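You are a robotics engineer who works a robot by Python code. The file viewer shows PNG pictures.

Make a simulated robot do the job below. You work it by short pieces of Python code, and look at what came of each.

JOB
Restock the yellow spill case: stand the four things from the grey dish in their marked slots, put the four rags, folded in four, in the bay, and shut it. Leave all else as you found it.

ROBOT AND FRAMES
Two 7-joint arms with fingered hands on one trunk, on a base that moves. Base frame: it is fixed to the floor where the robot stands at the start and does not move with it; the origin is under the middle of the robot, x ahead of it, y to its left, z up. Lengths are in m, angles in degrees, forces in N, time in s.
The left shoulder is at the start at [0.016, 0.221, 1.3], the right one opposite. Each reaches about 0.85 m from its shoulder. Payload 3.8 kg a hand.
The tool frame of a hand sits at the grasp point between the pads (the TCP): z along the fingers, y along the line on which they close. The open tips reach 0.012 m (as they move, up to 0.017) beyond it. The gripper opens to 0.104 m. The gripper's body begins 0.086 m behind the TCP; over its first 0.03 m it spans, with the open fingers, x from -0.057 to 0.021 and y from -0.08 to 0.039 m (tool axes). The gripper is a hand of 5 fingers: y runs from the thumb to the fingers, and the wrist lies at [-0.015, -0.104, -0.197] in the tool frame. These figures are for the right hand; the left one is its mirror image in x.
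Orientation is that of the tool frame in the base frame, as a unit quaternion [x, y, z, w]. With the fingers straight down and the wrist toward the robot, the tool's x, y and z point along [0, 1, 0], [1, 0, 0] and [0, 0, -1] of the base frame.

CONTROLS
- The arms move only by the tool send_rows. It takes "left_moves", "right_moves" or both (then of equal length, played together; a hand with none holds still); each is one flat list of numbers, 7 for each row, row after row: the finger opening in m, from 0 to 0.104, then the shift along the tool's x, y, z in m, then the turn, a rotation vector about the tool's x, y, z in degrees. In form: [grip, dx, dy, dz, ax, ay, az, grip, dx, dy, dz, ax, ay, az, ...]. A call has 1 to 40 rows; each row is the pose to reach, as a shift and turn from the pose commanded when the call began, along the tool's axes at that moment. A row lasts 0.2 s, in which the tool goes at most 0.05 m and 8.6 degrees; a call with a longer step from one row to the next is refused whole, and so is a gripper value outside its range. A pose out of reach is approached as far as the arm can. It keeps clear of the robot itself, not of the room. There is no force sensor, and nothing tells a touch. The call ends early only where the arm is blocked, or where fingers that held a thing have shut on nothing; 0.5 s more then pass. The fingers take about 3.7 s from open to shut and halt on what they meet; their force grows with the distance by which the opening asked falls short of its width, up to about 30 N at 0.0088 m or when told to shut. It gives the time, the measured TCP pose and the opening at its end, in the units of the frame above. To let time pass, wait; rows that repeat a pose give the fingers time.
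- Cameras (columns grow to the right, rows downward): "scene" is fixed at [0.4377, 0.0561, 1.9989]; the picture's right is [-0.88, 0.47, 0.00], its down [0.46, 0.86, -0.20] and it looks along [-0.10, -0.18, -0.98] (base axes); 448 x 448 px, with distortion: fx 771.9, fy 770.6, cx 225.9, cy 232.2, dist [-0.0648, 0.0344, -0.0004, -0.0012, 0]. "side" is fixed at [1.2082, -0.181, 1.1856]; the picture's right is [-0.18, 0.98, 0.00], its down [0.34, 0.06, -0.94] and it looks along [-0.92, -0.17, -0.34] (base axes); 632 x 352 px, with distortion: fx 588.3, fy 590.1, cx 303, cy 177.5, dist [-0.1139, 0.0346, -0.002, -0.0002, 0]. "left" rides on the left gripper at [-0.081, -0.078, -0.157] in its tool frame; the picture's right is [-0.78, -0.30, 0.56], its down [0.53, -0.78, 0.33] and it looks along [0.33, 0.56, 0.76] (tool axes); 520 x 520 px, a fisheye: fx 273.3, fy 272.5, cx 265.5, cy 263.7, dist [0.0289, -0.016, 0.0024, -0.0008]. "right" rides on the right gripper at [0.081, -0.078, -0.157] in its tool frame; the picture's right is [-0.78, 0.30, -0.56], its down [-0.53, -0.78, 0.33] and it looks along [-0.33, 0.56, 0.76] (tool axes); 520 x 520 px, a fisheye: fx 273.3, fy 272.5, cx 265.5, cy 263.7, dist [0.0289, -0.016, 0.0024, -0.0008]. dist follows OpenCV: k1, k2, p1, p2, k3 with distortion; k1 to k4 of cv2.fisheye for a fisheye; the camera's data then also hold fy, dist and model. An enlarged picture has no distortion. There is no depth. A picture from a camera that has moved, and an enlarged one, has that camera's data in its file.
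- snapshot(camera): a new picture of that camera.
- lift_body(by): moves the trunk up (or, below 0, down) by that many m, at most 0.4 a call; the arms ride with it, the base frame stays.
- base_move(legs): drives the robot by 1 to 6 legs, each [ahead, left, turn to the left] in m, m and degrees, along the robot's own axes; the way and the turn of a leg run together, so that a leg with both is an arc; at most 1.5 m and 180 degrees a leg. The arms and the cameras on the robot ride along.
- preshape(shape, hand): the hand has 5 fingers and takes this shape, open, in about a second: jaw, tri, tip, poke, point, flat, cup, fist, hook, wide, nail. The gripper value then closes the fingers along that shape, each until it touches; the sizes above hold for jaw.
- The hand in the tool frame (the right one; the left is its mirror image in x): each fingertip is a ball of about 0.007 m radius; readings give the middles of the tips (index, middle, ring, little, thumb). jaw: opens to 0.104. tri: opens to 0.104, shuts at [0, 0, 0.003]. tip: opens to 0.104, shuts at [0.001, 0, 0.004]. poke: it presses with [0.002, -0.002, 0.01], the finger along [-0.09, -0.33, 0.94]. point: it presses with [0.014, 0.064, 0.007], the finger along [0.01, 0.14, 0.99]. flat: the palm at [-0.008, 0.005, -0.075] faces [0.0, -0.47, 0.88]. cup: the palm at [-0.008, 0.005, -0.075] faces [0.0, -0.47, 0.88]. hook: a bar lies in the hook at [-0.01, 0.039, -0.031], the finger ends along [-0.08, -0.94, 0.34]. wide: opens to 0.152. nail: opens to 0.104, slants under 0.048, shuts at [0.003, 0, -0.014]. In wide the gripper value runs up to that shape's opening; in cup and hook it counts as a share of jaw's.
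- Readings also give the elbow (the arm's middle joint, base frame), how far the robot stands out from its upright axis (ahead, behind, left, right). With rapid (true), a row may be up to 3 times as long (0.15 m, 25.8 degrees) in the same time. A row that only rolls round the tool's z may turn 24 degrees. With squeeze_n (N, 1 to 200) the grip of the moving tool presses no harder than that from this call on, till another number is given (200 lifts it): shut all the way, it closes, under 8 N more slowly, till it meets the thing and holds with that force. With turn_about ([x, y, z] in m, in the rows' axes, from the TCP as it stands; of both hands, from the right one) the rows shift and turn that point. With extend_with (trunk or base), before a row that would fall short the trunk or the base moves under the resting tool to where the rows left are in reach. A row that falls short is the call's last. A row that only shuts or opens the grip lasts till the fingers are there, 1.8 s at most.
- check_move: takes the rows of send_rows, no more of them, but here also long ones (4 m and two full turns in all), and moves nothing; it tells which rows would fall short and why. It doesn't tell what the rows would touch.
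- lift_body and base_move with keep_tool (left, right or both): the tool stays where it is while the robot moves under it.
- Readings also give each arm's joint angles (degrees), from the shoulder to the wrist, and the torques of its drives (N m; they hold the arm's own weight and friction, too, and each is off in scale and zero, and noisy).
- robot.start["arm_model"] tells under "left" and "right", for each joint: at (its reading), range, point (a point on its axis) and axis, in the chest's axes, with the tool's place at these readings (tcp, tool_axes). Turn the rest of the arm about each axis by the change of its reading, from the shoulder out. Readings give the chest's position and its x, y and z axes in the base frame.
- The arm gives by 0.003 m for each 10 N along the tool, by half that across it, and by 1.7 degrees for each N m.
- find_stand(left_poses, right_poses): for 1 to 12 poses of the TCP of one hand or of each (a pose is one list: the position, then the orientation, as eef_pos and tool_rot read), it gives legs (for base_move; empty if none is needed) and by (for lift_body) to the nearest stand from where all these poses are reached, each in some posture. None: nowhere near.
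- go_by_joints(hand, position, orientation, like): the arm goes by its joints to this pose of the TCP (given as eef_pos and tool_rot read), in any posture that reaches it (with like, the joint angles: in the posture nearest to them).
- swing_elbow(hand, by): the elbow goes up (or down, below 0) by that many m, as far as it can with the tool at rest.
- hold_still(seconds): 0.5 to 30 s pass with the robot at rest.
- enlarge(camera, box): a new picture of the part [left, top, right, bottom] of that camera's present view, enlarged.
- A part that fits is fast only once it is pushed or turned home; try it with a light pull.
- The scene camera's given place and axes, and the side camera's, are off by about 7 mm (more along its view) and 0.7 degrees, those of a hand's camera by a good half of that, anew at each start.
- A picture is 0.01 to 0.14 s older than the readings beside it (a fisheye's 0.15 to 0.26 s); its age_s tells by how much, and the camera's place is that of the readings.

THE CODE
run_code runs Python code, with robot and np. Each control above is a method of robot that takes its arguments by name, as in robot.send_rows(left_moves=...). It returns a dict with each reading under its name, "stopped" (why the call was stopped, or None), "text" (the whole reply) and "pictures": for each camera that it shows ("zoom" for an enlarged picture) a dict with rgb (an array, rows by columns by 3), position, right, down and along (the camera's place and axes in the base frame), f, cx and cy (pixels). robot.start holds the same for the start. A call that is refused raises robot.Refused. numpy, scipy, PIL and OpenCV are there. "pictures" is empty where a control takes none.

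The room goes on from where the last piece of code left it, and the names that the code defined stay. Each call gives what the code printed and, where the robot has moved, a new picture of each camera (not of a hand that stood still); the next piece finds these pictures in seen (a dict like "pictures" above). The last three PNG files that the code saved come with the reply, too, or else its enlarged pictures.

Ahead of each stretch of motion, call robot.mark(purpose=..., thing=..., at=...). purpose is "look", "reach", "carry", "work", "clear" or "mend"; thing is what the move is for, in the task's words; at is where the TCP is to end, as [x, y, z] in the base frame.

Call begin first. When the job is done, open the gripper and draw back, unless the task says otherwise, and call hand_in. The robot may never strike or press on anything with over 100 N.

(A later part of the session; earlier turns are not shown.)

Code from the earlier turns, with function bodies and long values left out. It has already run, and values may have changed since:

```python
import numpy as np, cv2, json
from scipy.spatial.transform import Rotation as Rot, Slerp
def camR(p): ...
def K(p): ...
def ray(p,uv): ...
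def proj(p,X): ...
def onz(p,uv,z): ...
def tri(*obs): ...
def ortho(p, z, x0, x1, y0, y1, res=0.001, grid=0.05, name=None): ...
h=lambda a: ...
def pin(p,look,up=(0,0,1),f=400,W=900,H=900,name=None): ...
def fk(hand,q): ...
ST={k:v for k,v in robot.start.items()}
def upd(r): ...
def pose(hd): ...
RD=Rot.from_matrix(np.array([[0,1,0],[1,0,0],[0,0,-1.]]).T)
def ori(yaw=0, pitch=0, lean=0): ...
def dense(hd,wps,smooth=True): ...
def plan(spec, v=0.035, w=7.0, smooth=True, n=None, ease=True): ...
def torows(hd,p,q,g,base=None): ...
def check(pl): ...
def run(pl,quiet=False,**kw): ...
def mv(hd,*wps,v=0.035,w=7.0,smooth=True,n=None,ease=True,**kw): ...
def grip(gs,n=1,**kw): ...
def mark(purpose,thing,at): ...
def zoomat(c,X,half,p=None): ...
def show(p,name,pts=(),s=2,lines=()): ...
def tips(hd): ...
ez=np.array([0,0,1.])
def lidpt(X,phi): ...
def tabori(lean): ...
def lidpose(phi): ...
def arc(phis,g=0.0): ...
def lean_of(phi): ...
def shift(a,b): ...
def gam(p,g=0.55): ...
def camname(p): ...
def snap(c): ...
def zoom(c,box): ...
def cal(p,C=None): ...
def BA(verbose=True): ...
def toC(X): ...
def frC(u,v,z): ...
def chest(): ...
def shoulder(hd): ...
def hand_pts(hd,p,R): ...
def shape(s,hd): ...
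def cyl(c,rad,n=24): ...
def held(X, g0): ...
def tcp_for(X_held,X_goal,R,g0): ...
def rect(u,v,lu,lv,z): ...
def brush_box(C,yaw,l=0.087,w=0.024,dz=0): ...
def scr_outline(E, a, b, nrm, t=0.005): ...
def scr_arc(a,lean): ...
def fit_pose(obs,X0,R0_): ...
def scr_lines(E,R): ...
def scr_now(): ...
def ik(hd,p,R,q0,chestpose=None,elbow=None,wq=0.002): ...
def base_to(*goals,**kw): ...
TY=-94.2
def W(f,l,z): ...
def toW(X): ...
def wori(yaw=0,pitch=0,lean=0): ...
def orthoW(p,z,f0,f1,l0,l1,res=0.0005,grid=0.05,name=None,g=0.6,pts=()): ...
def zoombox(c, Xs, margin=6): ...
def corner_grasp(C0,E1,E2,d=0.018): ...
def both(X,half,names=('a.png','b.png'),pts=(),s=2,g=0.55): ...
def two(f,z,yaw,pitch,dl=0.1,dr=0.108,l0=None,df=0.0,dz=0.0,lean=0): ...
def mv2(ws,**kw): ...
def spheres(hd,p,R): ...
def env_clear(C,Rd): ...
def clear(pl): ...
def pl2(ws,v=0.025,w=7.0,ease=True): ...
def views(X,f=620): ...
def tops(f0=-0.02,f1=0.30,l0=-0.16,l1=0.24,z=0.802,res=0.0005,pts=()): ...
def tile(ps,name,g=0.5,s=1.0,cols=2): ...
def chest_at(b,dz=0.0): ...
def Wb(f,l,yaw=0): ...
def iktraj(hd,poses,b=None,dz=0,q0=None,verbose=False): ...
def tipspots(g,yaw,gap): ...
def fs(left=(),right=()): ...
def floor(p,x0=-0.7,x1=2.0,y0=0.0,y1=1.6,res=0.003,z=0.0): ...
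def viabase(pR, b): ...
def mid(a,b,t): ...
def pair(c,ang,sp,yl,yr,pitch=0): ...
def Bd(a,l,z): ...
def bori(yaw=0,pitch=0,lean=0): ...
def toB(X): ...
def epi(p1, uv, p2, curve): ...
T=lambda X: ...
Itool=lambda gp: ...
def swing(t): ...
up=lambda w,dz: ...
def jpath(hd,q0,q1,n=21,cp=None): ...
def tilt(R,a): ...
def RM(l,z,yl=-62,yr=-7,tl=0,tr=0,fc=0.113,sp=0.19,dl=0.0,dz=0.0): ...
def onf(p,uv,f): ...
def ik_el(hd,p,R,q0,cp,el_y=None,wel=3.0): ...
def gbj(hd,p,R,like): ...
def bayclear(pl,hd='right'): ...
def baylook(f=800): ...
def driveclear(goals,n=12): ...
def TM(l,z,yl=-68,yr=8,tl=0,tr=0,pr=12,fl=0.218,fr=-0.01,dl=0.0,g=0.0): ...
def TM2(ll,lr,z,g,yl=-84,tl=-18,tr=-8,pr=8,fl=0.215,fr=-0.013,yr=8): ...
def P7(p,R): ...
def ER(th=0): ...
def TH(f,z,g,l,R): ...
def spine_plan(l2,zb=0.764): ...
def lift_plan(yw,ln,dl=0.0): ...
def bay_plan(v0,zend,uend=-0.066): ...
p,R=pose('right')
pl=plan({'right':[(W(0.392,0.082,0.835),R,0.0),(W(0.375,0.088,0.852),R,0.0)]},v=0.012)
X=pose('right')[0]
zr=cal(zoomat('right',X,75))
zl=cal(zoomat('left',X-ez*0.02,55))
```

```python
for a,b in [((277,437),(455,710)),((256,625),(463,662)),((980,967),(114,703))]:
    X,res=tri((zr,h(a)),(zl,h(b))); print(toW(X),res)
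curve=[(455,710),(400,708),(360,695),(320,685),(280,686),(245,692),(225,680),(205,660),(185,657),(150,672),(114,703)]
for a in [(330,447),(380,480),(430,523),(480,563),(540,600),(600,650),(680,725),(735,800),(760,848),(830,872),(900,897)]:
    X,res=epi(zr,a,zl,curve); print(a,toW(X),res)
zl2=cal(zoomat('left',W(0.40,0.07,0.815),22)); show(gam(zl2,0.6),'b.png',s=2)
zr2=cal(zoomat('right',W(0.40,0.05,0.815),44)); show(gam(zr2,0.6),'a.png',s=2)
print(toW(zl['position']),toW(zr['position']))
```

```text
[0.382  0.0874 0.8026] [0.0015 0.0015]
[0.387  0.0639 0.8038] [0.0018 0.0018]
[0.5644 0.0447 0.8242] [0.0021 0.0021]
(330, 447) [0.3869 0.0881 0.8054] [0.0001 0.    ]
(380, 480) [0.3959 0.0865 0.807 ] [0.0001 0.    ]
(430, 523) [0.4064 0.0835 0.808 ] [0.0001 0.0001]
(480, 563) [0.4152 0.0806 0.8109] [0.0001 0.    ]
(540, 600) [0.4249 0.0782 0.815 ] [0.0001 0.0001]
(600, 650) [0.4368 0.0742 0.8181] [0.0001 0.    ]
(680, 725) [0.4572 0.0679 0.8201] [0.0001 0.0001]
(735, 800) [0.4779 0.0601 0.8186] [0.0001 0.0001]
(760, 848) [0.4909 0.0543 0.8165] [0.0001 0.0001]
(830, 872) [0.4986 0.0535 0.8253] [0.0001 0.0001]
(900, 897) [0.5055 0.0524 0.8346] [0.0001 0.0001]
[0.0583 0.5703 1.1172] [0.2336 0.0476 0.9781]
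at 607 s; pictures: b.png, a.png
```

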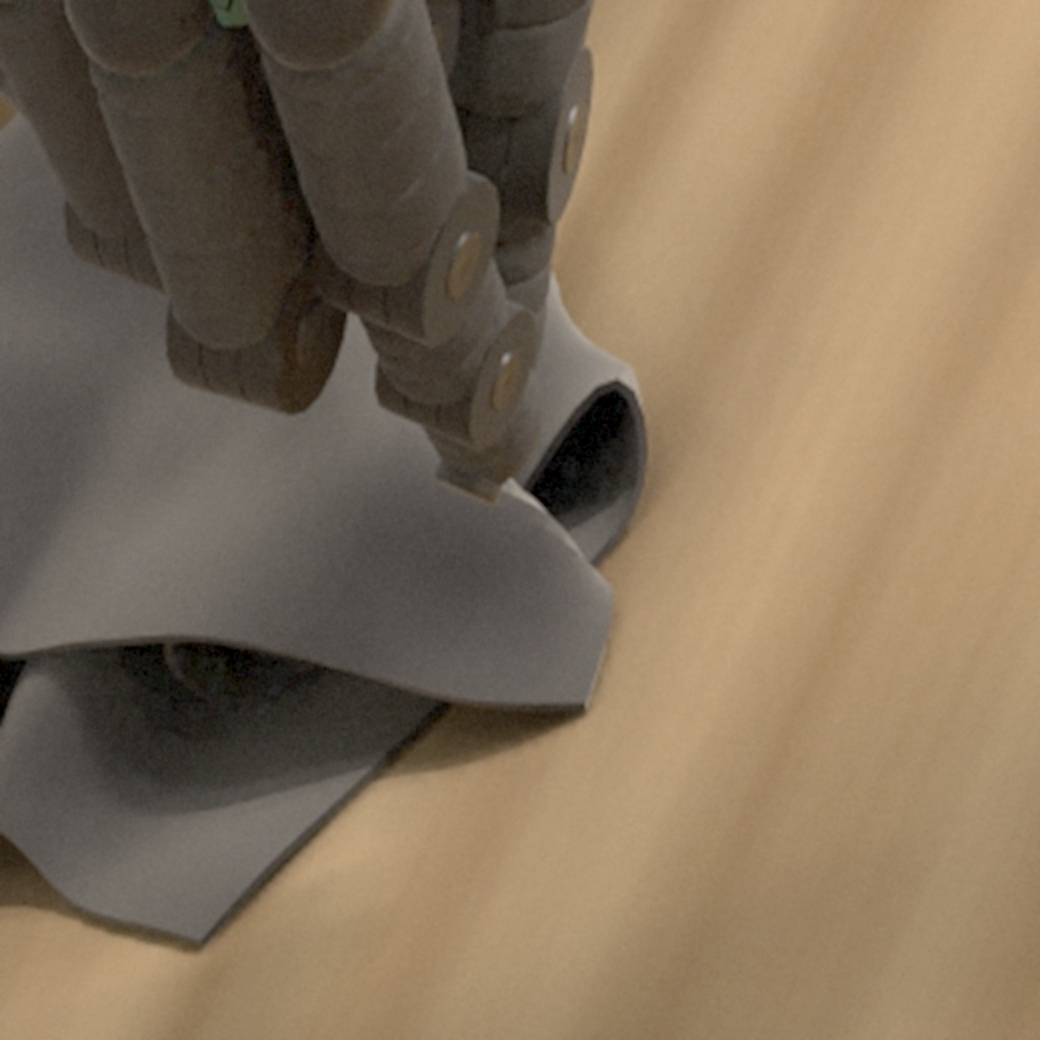

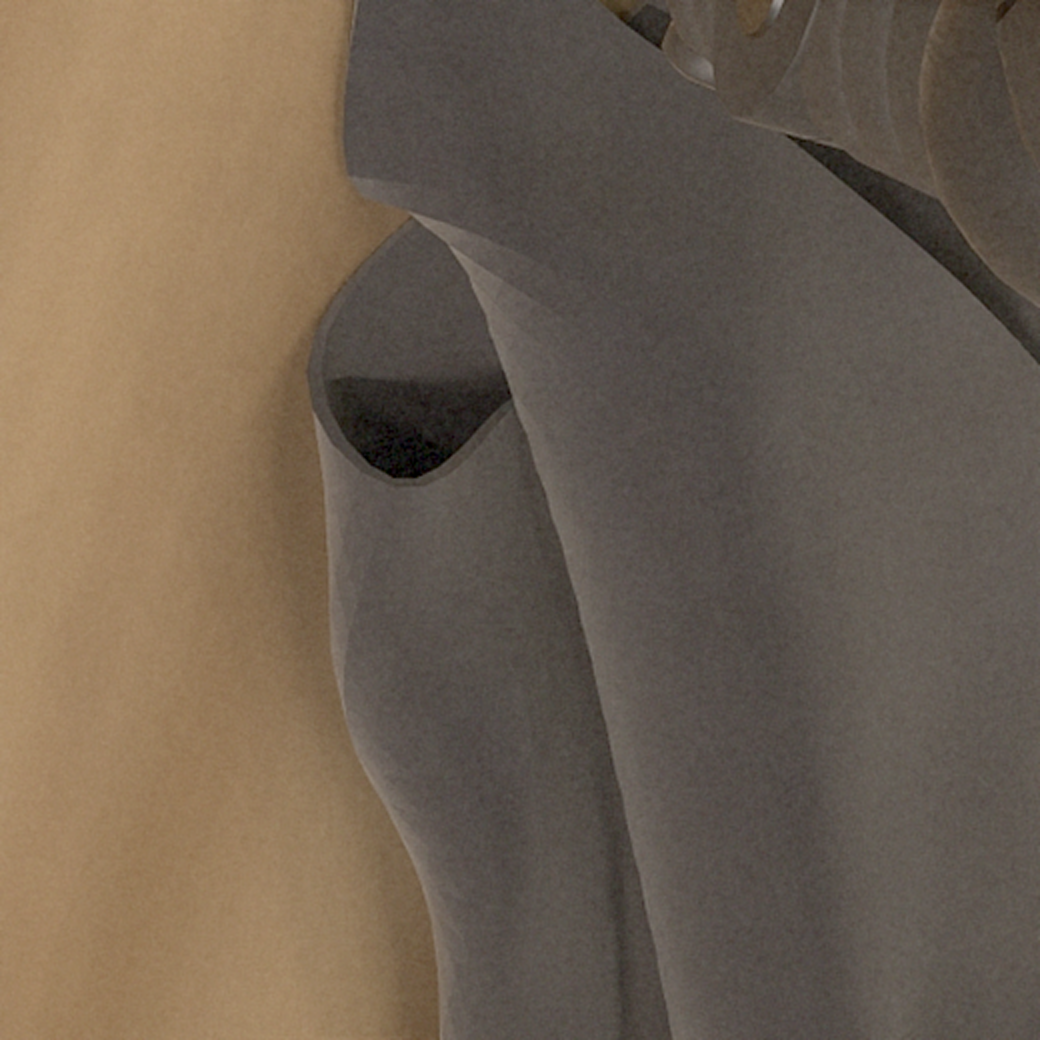

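```python
tube=[(530,485),(560,440),(600,392),(620,380),(638,395),(647,440),(640,490),(620,540),(595,565)]
for a in [(512,400),(470,440),(410,482),(350,455),(312,390),(320,330),(360,265),(410,218)]:
    X,res=epi(zr2,a,zl2,tube); print(a,toW(X),res, toW(onz(zr2,h(a),0.802)))
fold=[(612,595),(580,555),(545,510),(510,480),(490,450)]
for a in [(352,178),(410,200),(470,228),(520,255),(560,290),(470,275),(495,340),(520,420)]:
    X,res=epi(zr2,a,zl2,fold); print('fold',a,toW(X),res)
for a in [(470,275),(512,400),(560,540),(600,680),(640,870)]:
    print(a,[toW(onz(zr2,h(a),z))[:2] for z in (0.81,0.82,0.83)])
print(ST['right_fingertips'], toW(tips('right')))
```

```text
(512, 400) [0.3971 0.0504 0.816 ] [0.0001 0.0001] [0.411  0.0507 0.802 ]
(470, 440) [0.3916 0.0467 0.8181] [0.0001 0.0001] [0.4073 0.0467 0.802 ]
(410, 482) [0.389  0.0427 0.8157] [0.0001 0.0001] [0.4019 0.0424 0.802 ]
(350, 455) [0.3887 0.0435 0.8086] [0.0001 0.0001] [0.3946 0.0434 0.802 ]
(312, 390) [0.3883 0.0475 0.8046] [0.0014 0.0014] [0.3887 0.0474 0.802 ]
(320, 330) [0.3858 0.0519 0.8066] [0.0015 0.0015] [0.3877 0.052  0.802 ]
(360, 265) [0.3833 0.0572 0.8103] [0.0005 0.0005] [0.3899 0.0576 0.802 ]
(410, 218) [0.3776 0.0608 0.8199] [0.0001 0.0001] [0.3938 0.0623 0.802 ]
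fold (352, 178) [0.3879 0.064  0.8019] [0.001 0.001]
fold (410, 200) [0.3903 0.0634 0.8053] [0.0001 0.    ]
fold (470, 228) [0.3927 0.0623 0.8104] [0.0001 0.    ]
fold (520, 255) [0.395  0.0611 0.8144] [0.0001 0.0001]
fold (560, 290) [0.3981 0.0593 0.8168] [0.0001 0.0001]
fold (470, 275) [0.3953 0.0589 0.8092] [0.0001 0.0001]
fold (495, 340) [0.3992 0.0546 0.8099] [0.0001 0.0001]
fold (520, 420) [0.4044 0.0492 0.81  ] [0.0001 0.    ]
(470, 275) [array([0.3946, 0.0589]), array([0.385 , 0.0582]), array([0.3754, 0.0576])]
(512, 400) [array([0.4029, 0.0505]), array([0.3929, 0.0504]), array([0.3828, 0.0502])]
(560, 540) [array([0.4127, 0.0409]), array([0.402 , 0.0413]), array([0.3914, 0.0417])]
(600, 680) [array([0.4217, 0.031 ]), array([0.4105, 0.032 ]), array([0.3993, 0.033 ])]
(640, 870) [array([0.4324, 0.017 ]), array([0.4206, 0.0188]), array([0.4087, 0.0206])]
[[0.0027, 0.004, 0.0045], [-0.0097, -0.0032, -0.054], [-0.0245, -0.005, -0.062], [-0.0358, -0.0074, -0.067], [-0.0033, -0.0042, 0.0024]] [[0.3742 0.0909 0.8439]
 [0.3658 0.0912 0.9035]
 [0.3766 0.088  0.9162]
 [0.3849 0.0845 0.9249]
 [0.3772 0.0822 0.8487]]
at 607 s; pictures: none, as the robot has not moved
```

```python
Rg=wori(-10,6,4)
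c=W(0.4025,0.070,0.8155)
pl=plan({'right':[(W(0.39,0.078,0.858),wori(30,3,10),0.018),(W(0.401,0.071,0.846),wori(-7,6,4),0.027),(W(0.4025,0.070,0.832),Rg,0.027)]},v=0.015,w=8)
clear(pl); r=check(pl)
if 'every row' in r['text']:
    mark('mend','grey rag',c)
    r=run(pl)
    print(toW(tips('right'))[[0,4]])
    zr,zl=None,None
    zr=cal(zoomat('right',c,70)); show(gam(zr,0.6),'a.png',s=2,pts=[tips('right')[0]*[1,1,0]+[0,0,0.82],tips('right')[4]*[1,1,0]+[0,0,0.803]])
    zl=cal(zoomat('left',c,28)); show(gam(zl,0.6),'b.png',s=2)
```

```text
clear {'lid': 0.089, 'shelf': 0.152, 'wall': 0.206, 'case': 0.13, 'hands': 0.346}
every row is in reach
right fingertips at the last pose, as now bent (base frame): [[0.92, -0.209, 0.829], [0.915, -0.194, 0.887], [0.901, -0.188, 0.896], [0.891, -0.183, 0.901], [0.916, -0.198, 0.83]]
right rows 13 at [ 0.9184 -0.2039  0.8324] err mm [ 0.9 -0.6  0.4] deg 0.4 grip 0.0268 elbow [0.8899, 0.241, 1.037] q [27.3, 13.0, -9.5, 67.8, -9.1, -55.5, 31.6]
[[0.4238 0.0669 0.8305]
 [0.3828 0.0744 0.8273]]
at 610 s; pictures: scene, right, side, a.png, b.png
```

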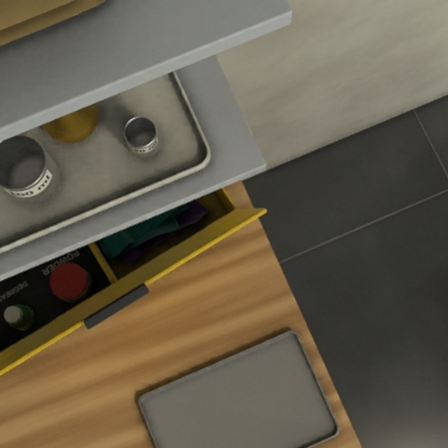

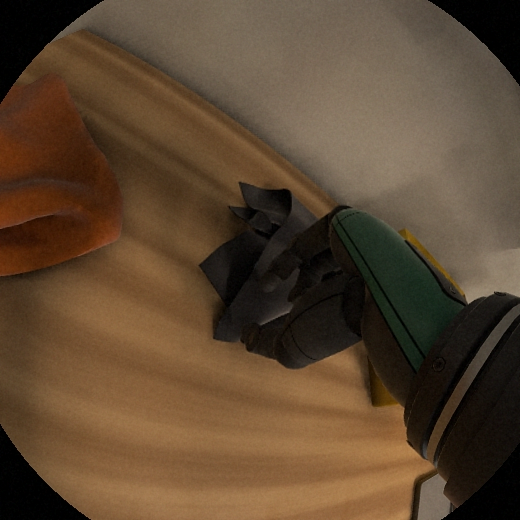

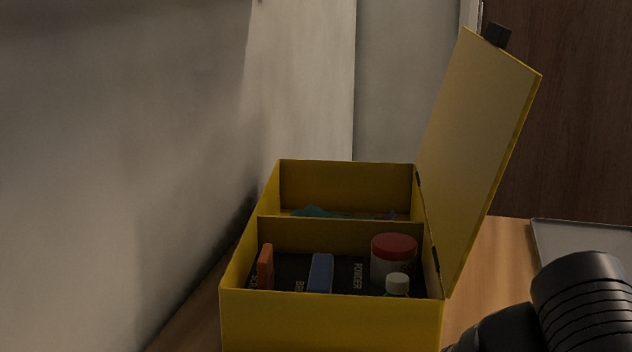

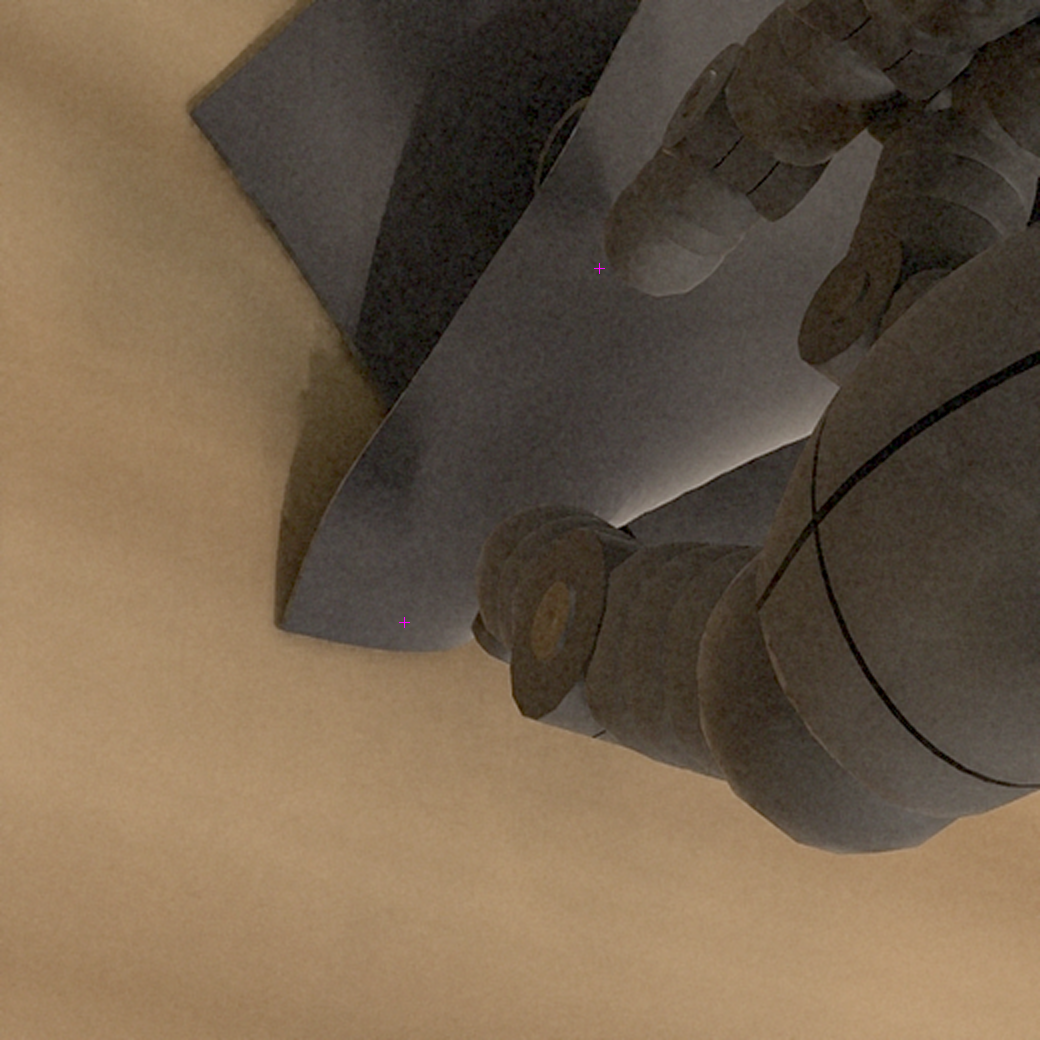

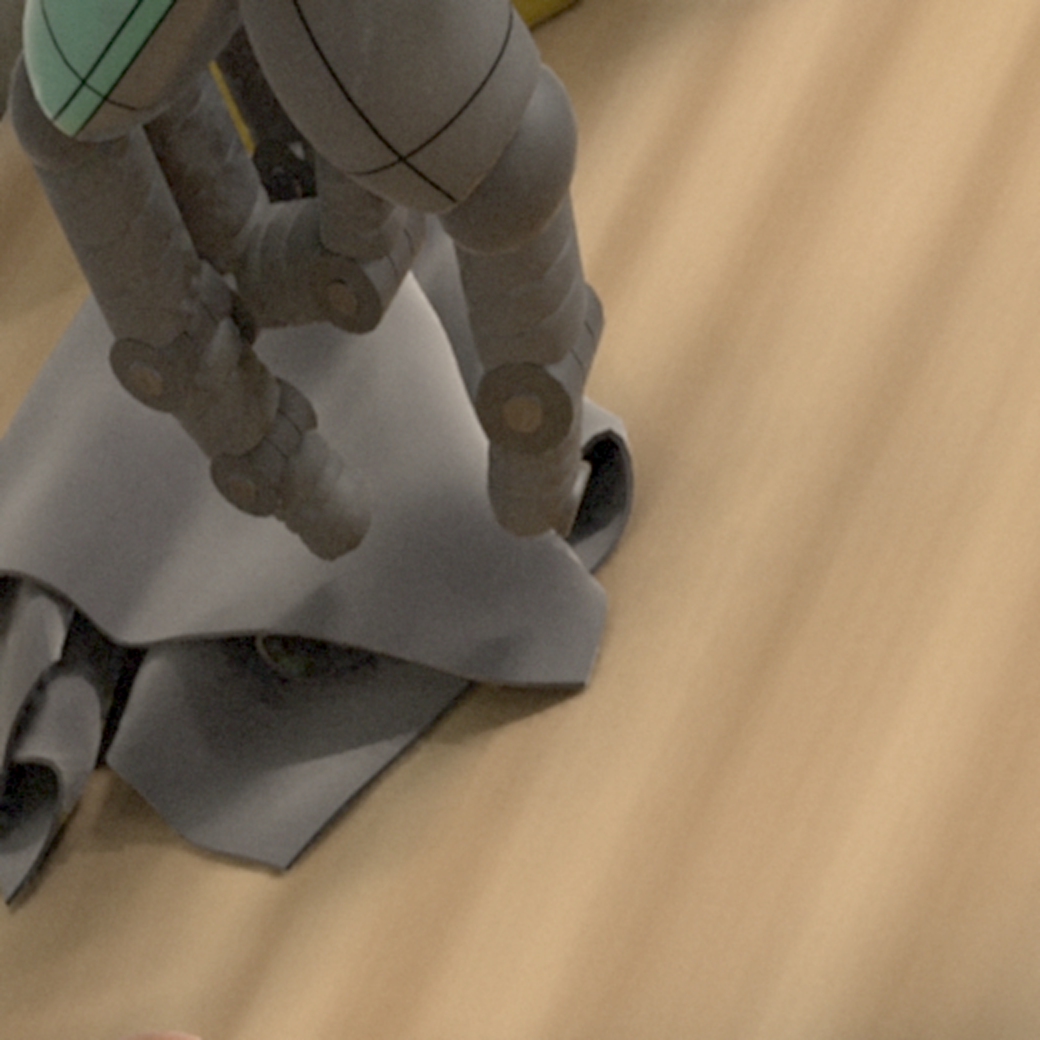

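```python
print(toW(onz(zr,h((280,627)),0.803)), toW(onz(zr,h((430,652)),0.803)), toW(onz(zr,h((192,114)),0.802)))
c=W(0.4005,0.0705,0.8145)
pl=plan({'right':[(c,Rg,0.027)]},v=0.008)
r=run(pl)
print(toW(tips('right'))[[0,4]], ST['right_joint torques'])
zr=cal(zoomat('right',c,60)); show(gam(zr,0.6),'a.png',s=2)
zl=cal(zoomat('left',c,24)); show(gam(zl,0.6),'b.png',s=2)
```

```text
[0.3781 0.0888 0.803 ] [0.3806 0.0705 0.803 ] [0.4301 0.1126 0.802 ]
right rows 4 at [ 0.9178 -0.2013  0.8156] err mm [-0.3  0.   1.1] deg 0.5 grip 0.0266 elbow [0.89, 0.244, 1.0351] q [26.7, 12.9, -9.5, 65.6, -9.1, -52.3, 31.9]
[[0.4213 0.0663 0.8138]
 [0.3802 0.0734 0.8105]] [11.19, 1.57, 1.85, 7.95, -0.4, 0.65, 0.0]
at 611 s; pictures: scene, right, side, a.png, b.png
```

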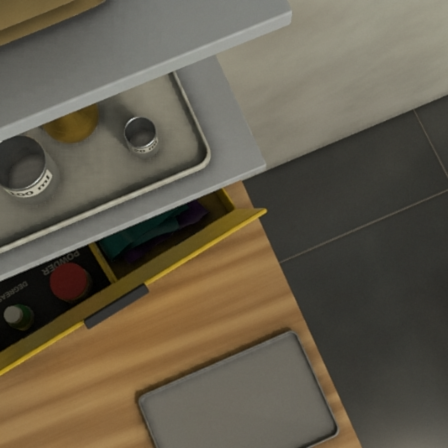

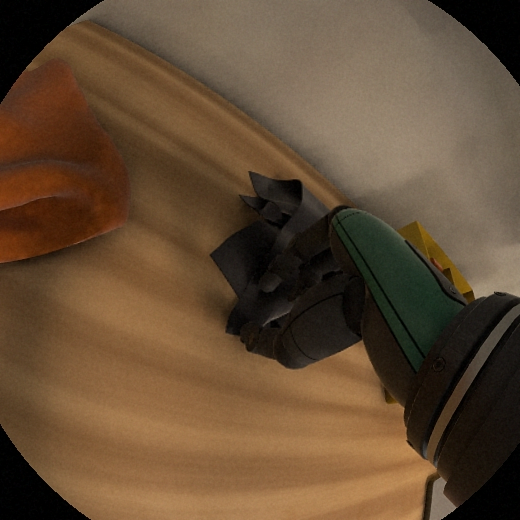

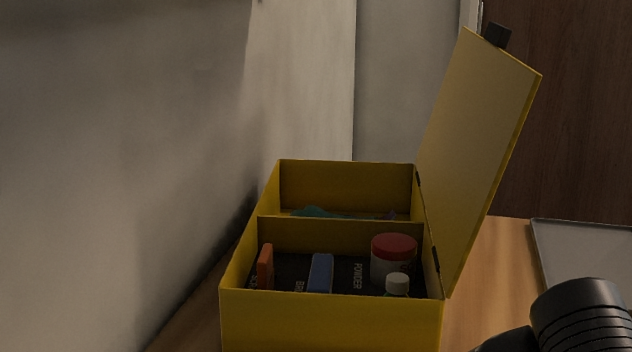

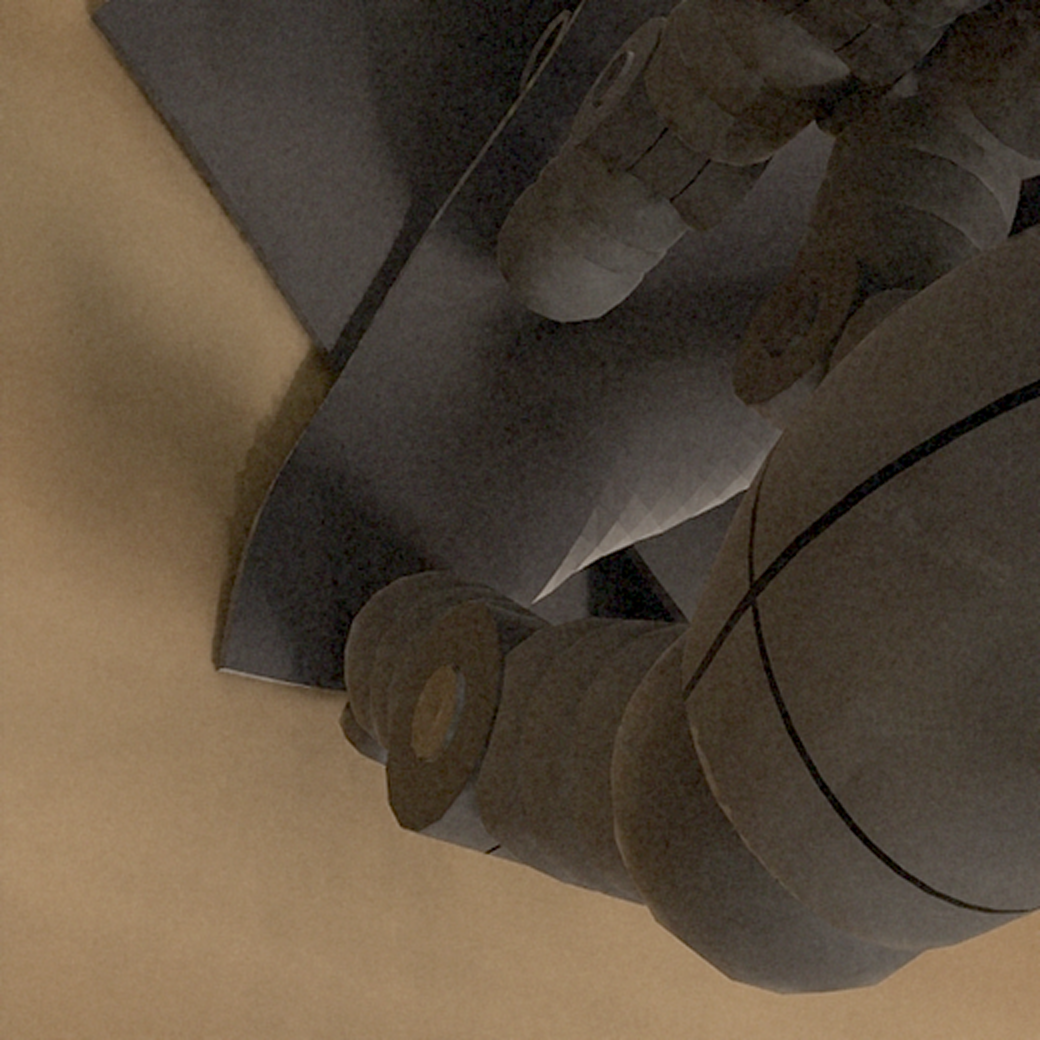

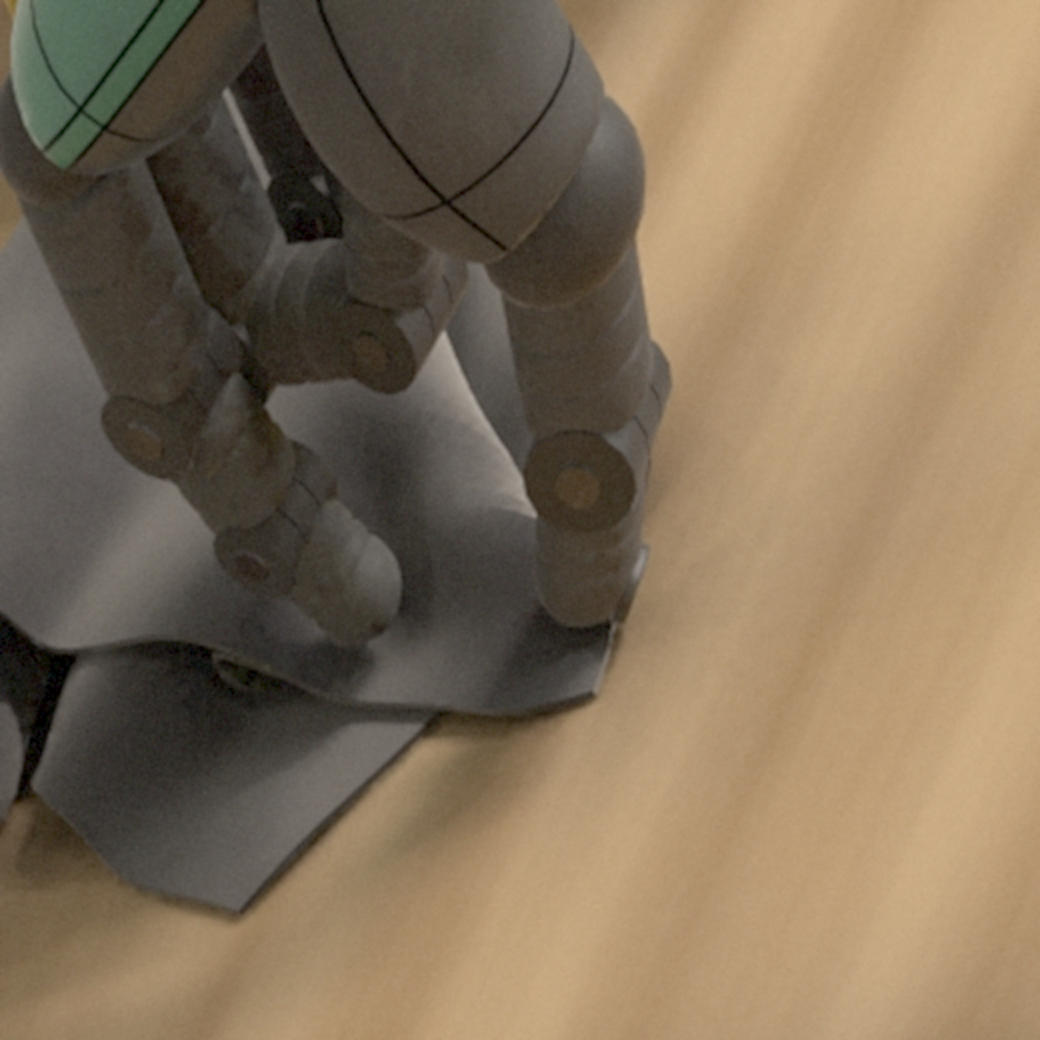

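```python
c=W(0.4005,0.0705,0.8128)
r=run(plan({'right':[(c,Rg,0.027)]},v=0.008))
print(toW(tips('right'))[[0,4]], ST['right_joint torques'])
r=grip({'right':0.0},squeeze_n=6)
print(toW(tips('right'))[[0,4]])
zr=cal(zoomat('right',c,60)); show(gam(zr,0.6),'a.png',s=2)
zl=cal(zoomat('left',c,24)); show(gam(zl,0.6),'b.png',s=2)
```

```text
right rows 1 at [ 0.9183 -0.2012  0.8153] err mm [0.2 0.1 2.5] deg 0.1 grip 0.0269 elbow [0.8921, 0.2419, 1.036] q [27.1, 12.5, -9.6, 65.0, -9.8, -52.5, 32.5]
[[0.4202 0.0667 0.8133]
 [0.3797 0.0731 0.8103]] [9.86, 1.48, 1.27, 5.96, -0.33, 0.42, -0.01]
{'right': 0.0}
[[0.4061 0.0725 0.8124]
 [0.3894 0.0717 0.8106]]
at 613 s; pictures: scene, right, side, a.png, b.png
```

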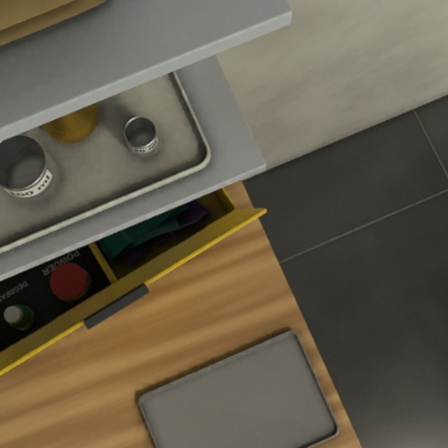

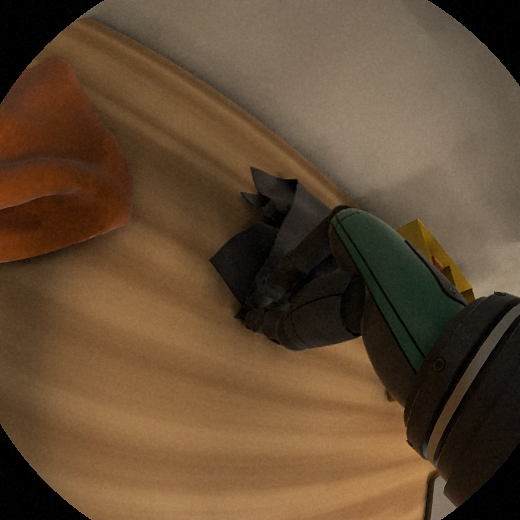

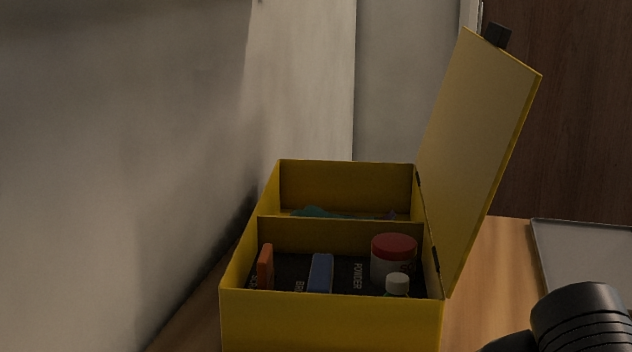

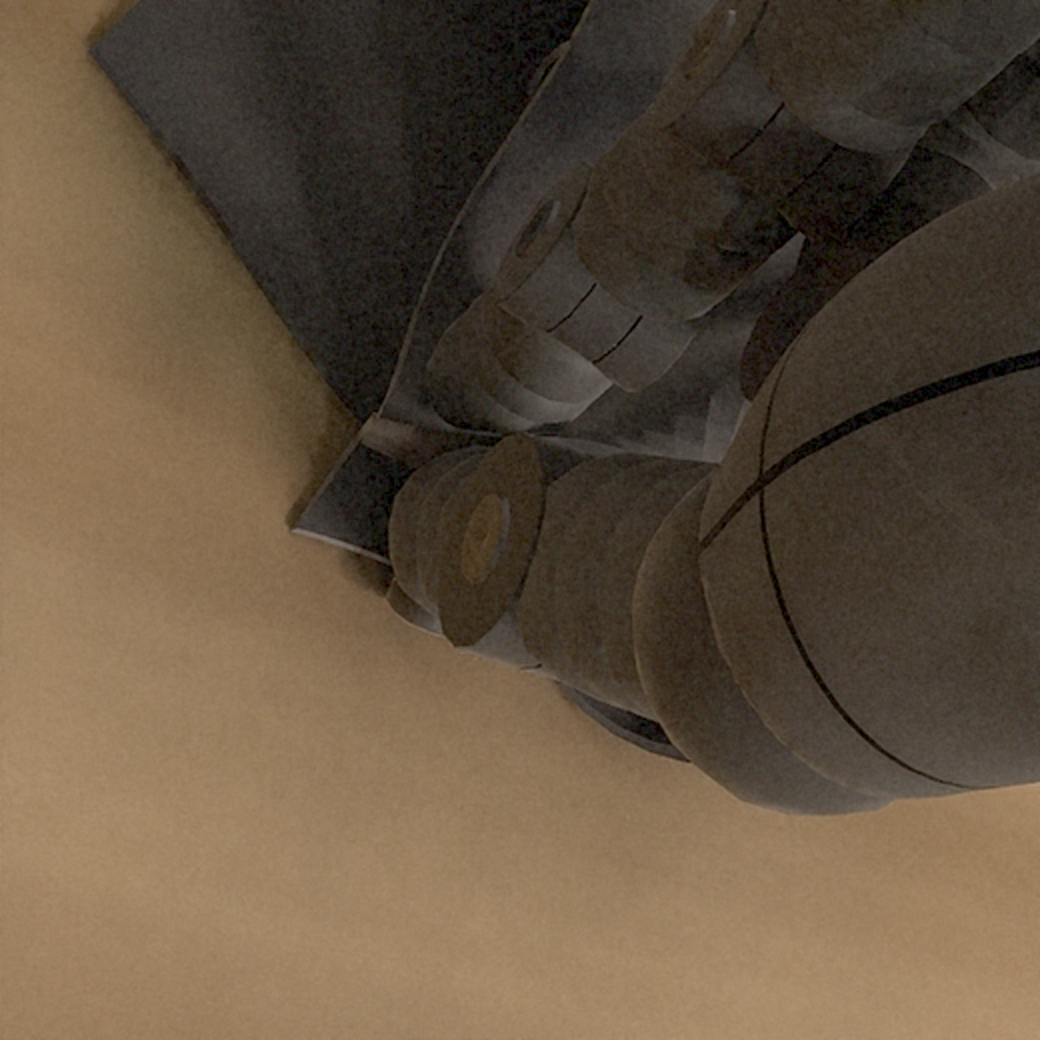

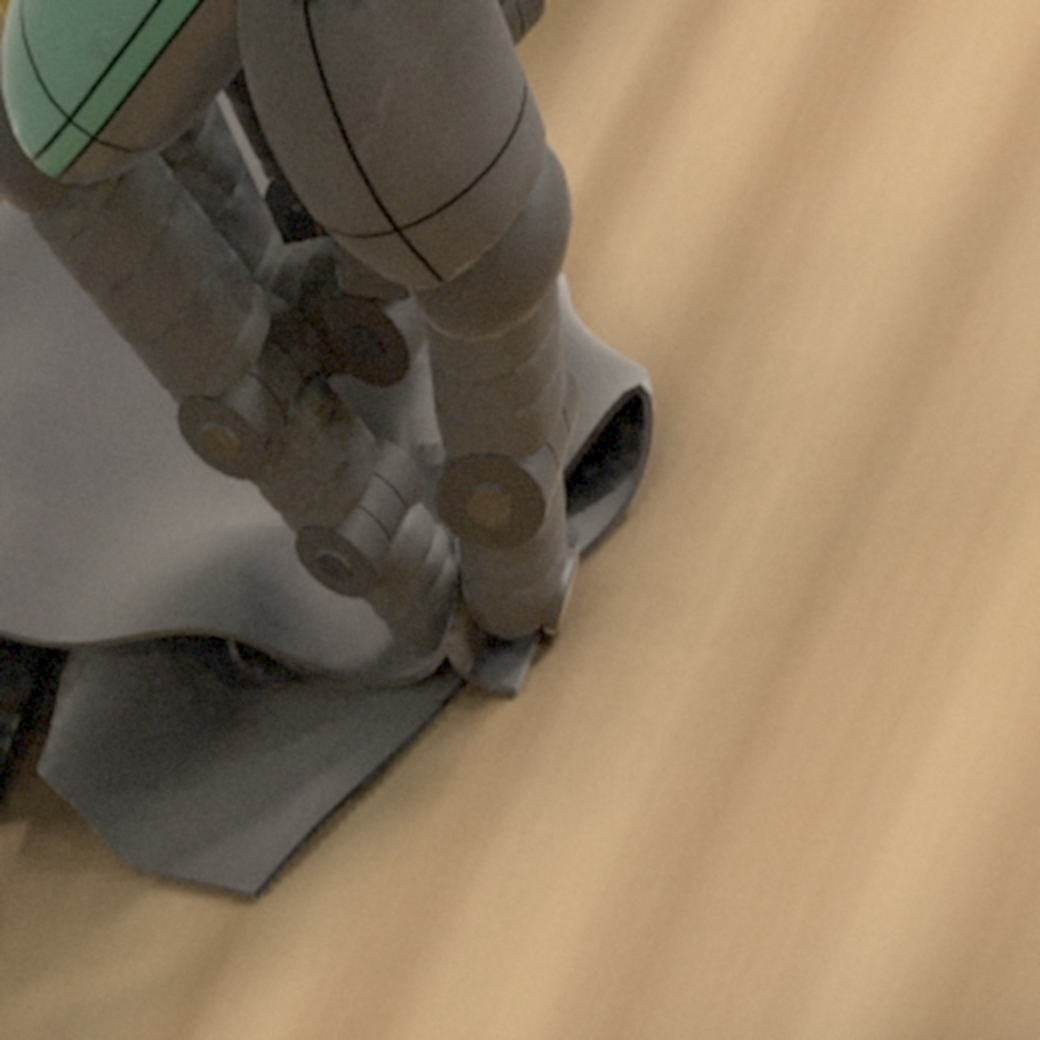

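```python
def tipgap(hd): t=tips(hd); return round(float(np.linalg.norm(t[0]-t[4])),4)
pl=plan({'right':[(W(0.396,0.072,0.835),Rg,0.0),(W(0.36,0.08,0.862),wori(-6,6,3),0.0),(W(0.24,0.10,0.875),wori(0,8,0),0.0)]},v=[0.012,0.02,0.028])
clear(pl); r=check(pl)
if 'every row' in r['text']:
    mark('work','grey rag',W(0.24,0.10,0.875))
    r=run(pl); print(tipgap('right'))
    ql,qr=views(W(0.38,0.05,0.82),f=800)
```

```text
clear {'lid': 0.153, 'shelf': 0.177, 'wall': 0.21, 'case': 0.131, 'hands': 0.318}
every row is in reach
right fingertips at the last pose, as now bent (base frame): [[0.96, -0.049, 0.869], [0.95, -0.033, 0.923], [0.934, -0.027, 0.929], [0.924, -0.025, 0.935], [0.958, -0.034, 0.867]]
right rows 10 at [ 0.9585 -0.043   0.8724] err mm [-0.8  0.4 -2.6] deg 0.4 grip 0.0 elbow [0.845, 0.395, 1.0011] q [-6.2, 17.5, -6.5, 114.9, -3.3, -63.5, 28.1]
0.0145
at 616 s; pictures: scene, right, side, a.png, b.png
```

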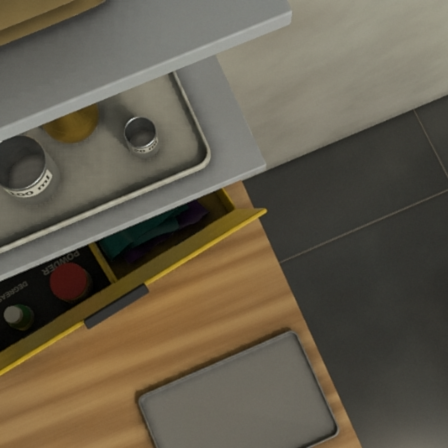

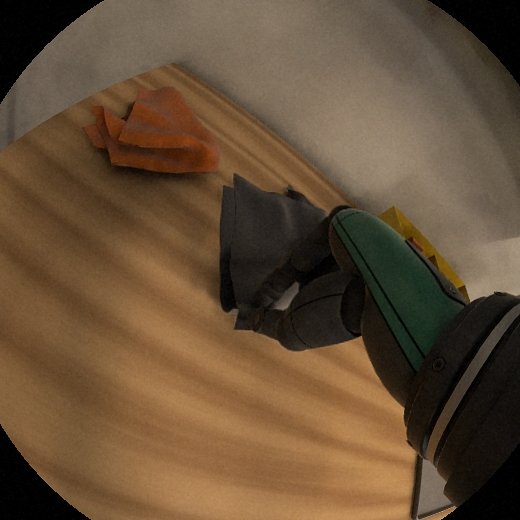

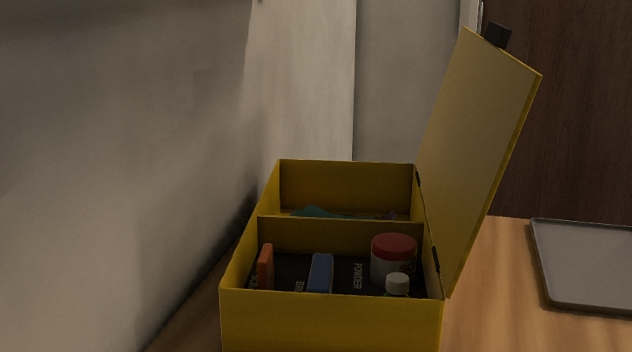

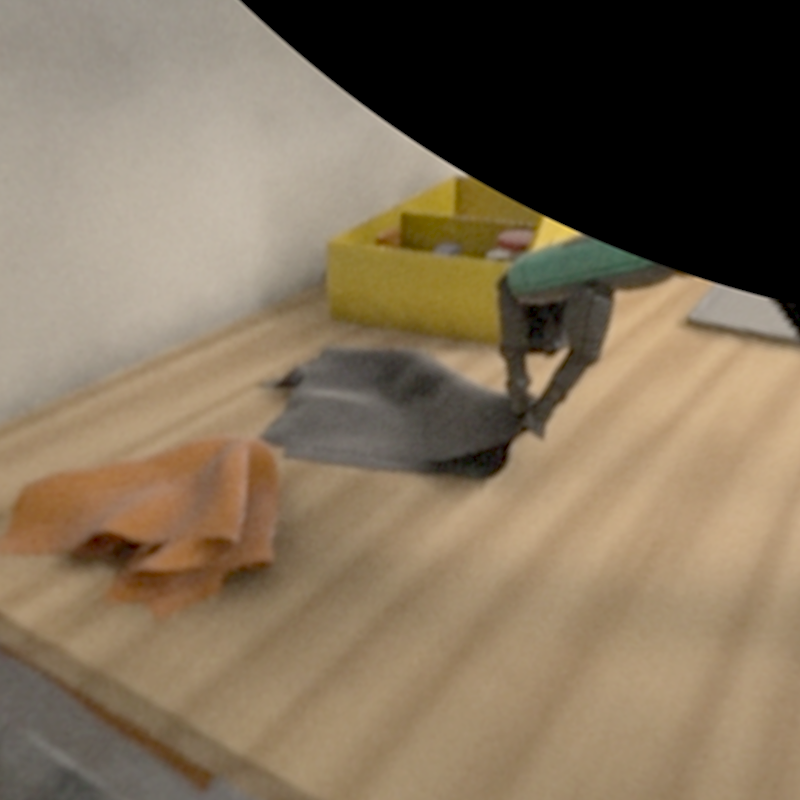

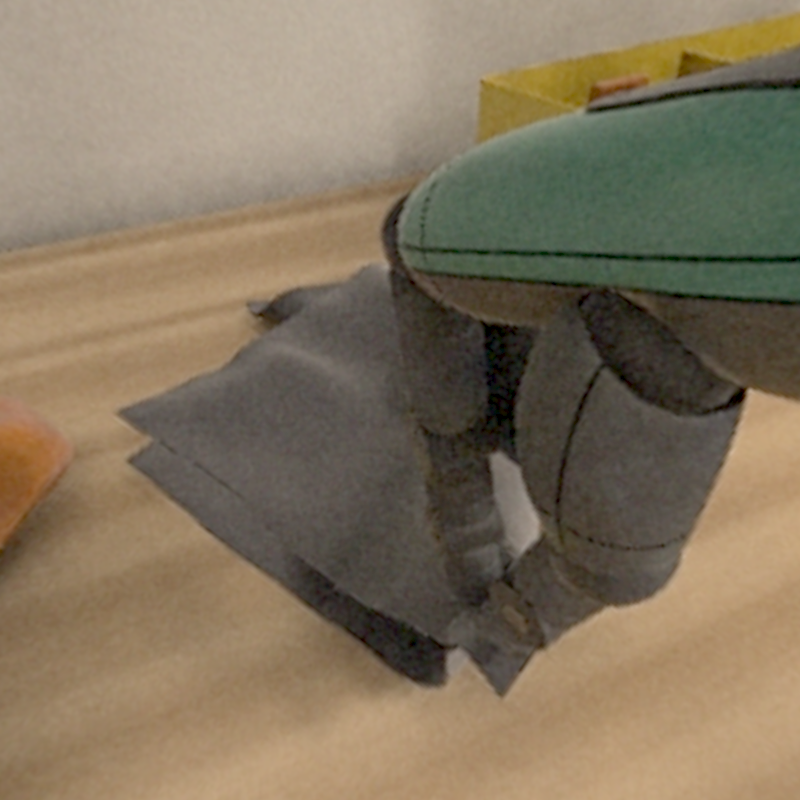

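```python
S1=Wb(-0.36,0.265,-21)
def ride(hd,b):
    x,y,th=ST['robot x, y, heading']; p,R=pose(hd); Rz=Rot.from_euler('z',b[2]-th,degrees=True)
    return Rz.apply(p-[x,y,0])+[b[0],b[1],0],Rz*R
def handgap(pl_,pr_):
    A=spheres('left',*pl_); B=spheres('right',*pr_)
    return round(float((np.linalg.norm(A[0][:,None]-B[0][None],axis=2)-A[1][:,None]-B[1][None]).min()),3)
def ypl(R):
    # yaw,pitch,lean in W
    e=(Rot.from_euler('z',-TY,degrees=True)*R*RD.inv()).as_euler('ZXY',degrees=True); return np.round([e[0],-e[2],-e[1]],1)
pL=ride('left',S1); print(toW(pL[0]),ypl(pL[1]),ypl(pose('right')[1]),handgap(pL,pose('right')))
print(handgap(pL,(W(0.14,0.13,0.875),wori(4,10,0))))
zr=cal(zoomat('right',W(0.43,0.12,0.81),70)); show(gam(zr,0.6),'a.png',s=2)
zl=cal(zoomat('left',W(0.40,0.08,0.81),50)); show(gam(zl,0.6),'b.png',s=2)
```

```text
[0.1814 0.288  0.9595] [-75.6   3.3   0.8] [-0.3  8.2  0.1] 0.043
0.097
at 621 s; pictures: a.png, b.png
```

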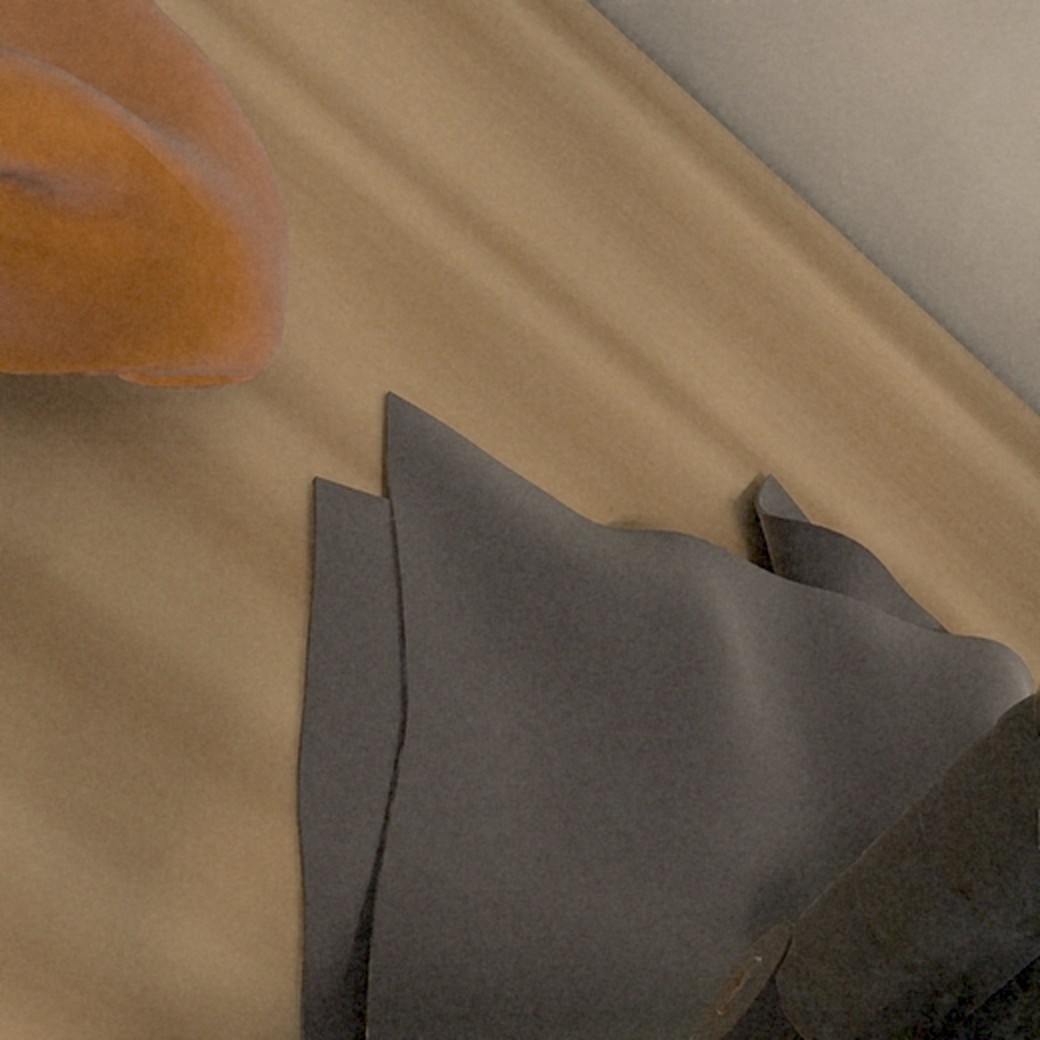

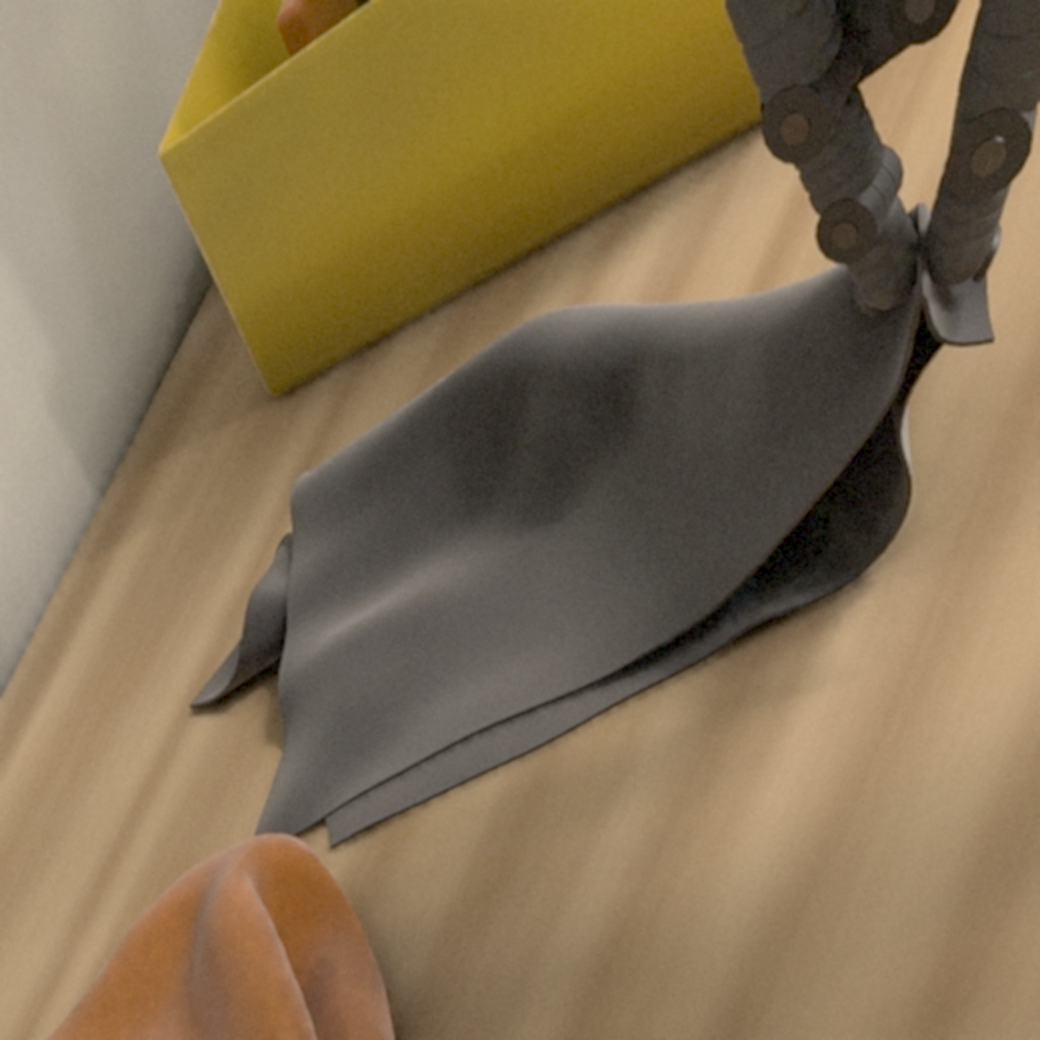

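```python
o,e,m=iktraj('right',[pose('right')],S1); print(e,m)
mark('work','grey rag',pose('right')[0])
r=base_to(S1,keep_tool='right'); print(r['stopped'],tipgap('right'),ST['right_joint angles'],ST['left_joint angles'],ST['chest position'],ST['stands out'])
print(toW(pose('left')[0]),ypl(pose('left')[1]))
zr=cal(zoomat('right',W(0.43,0.12,0.81),70)); show(gam(zr,0.6),'a.png',s=2)
zl=cal(zoomat('left',W(0.42,0.08,0.81),65)); show(gam(zl,0.6),'b.png',s=2)
```

```text
0.0 [104.  10. 123.  52. 163.  68. 163.]
base [1.1616, 0.5424, -114.6] R [0.9591, -0.0441, 0.872] L [1.1508, 0.0001, 0.9594]
None 0.015 [39.3, -9.8, -29.8, 54.4, 2.0, -47.3, 12.5] [27.4, 45.9, -24.4, 96.7, 74.3, -68.0, -34.4] [1.1747, 0.5615, 1.2826] [0.65, 0.36, 0.5, 0.36]
[0.1826 0.2878 0.9594] [-75.6   3.3   0.7]
at 627 s; pictures: scene, left, side, a.png, b.png
```

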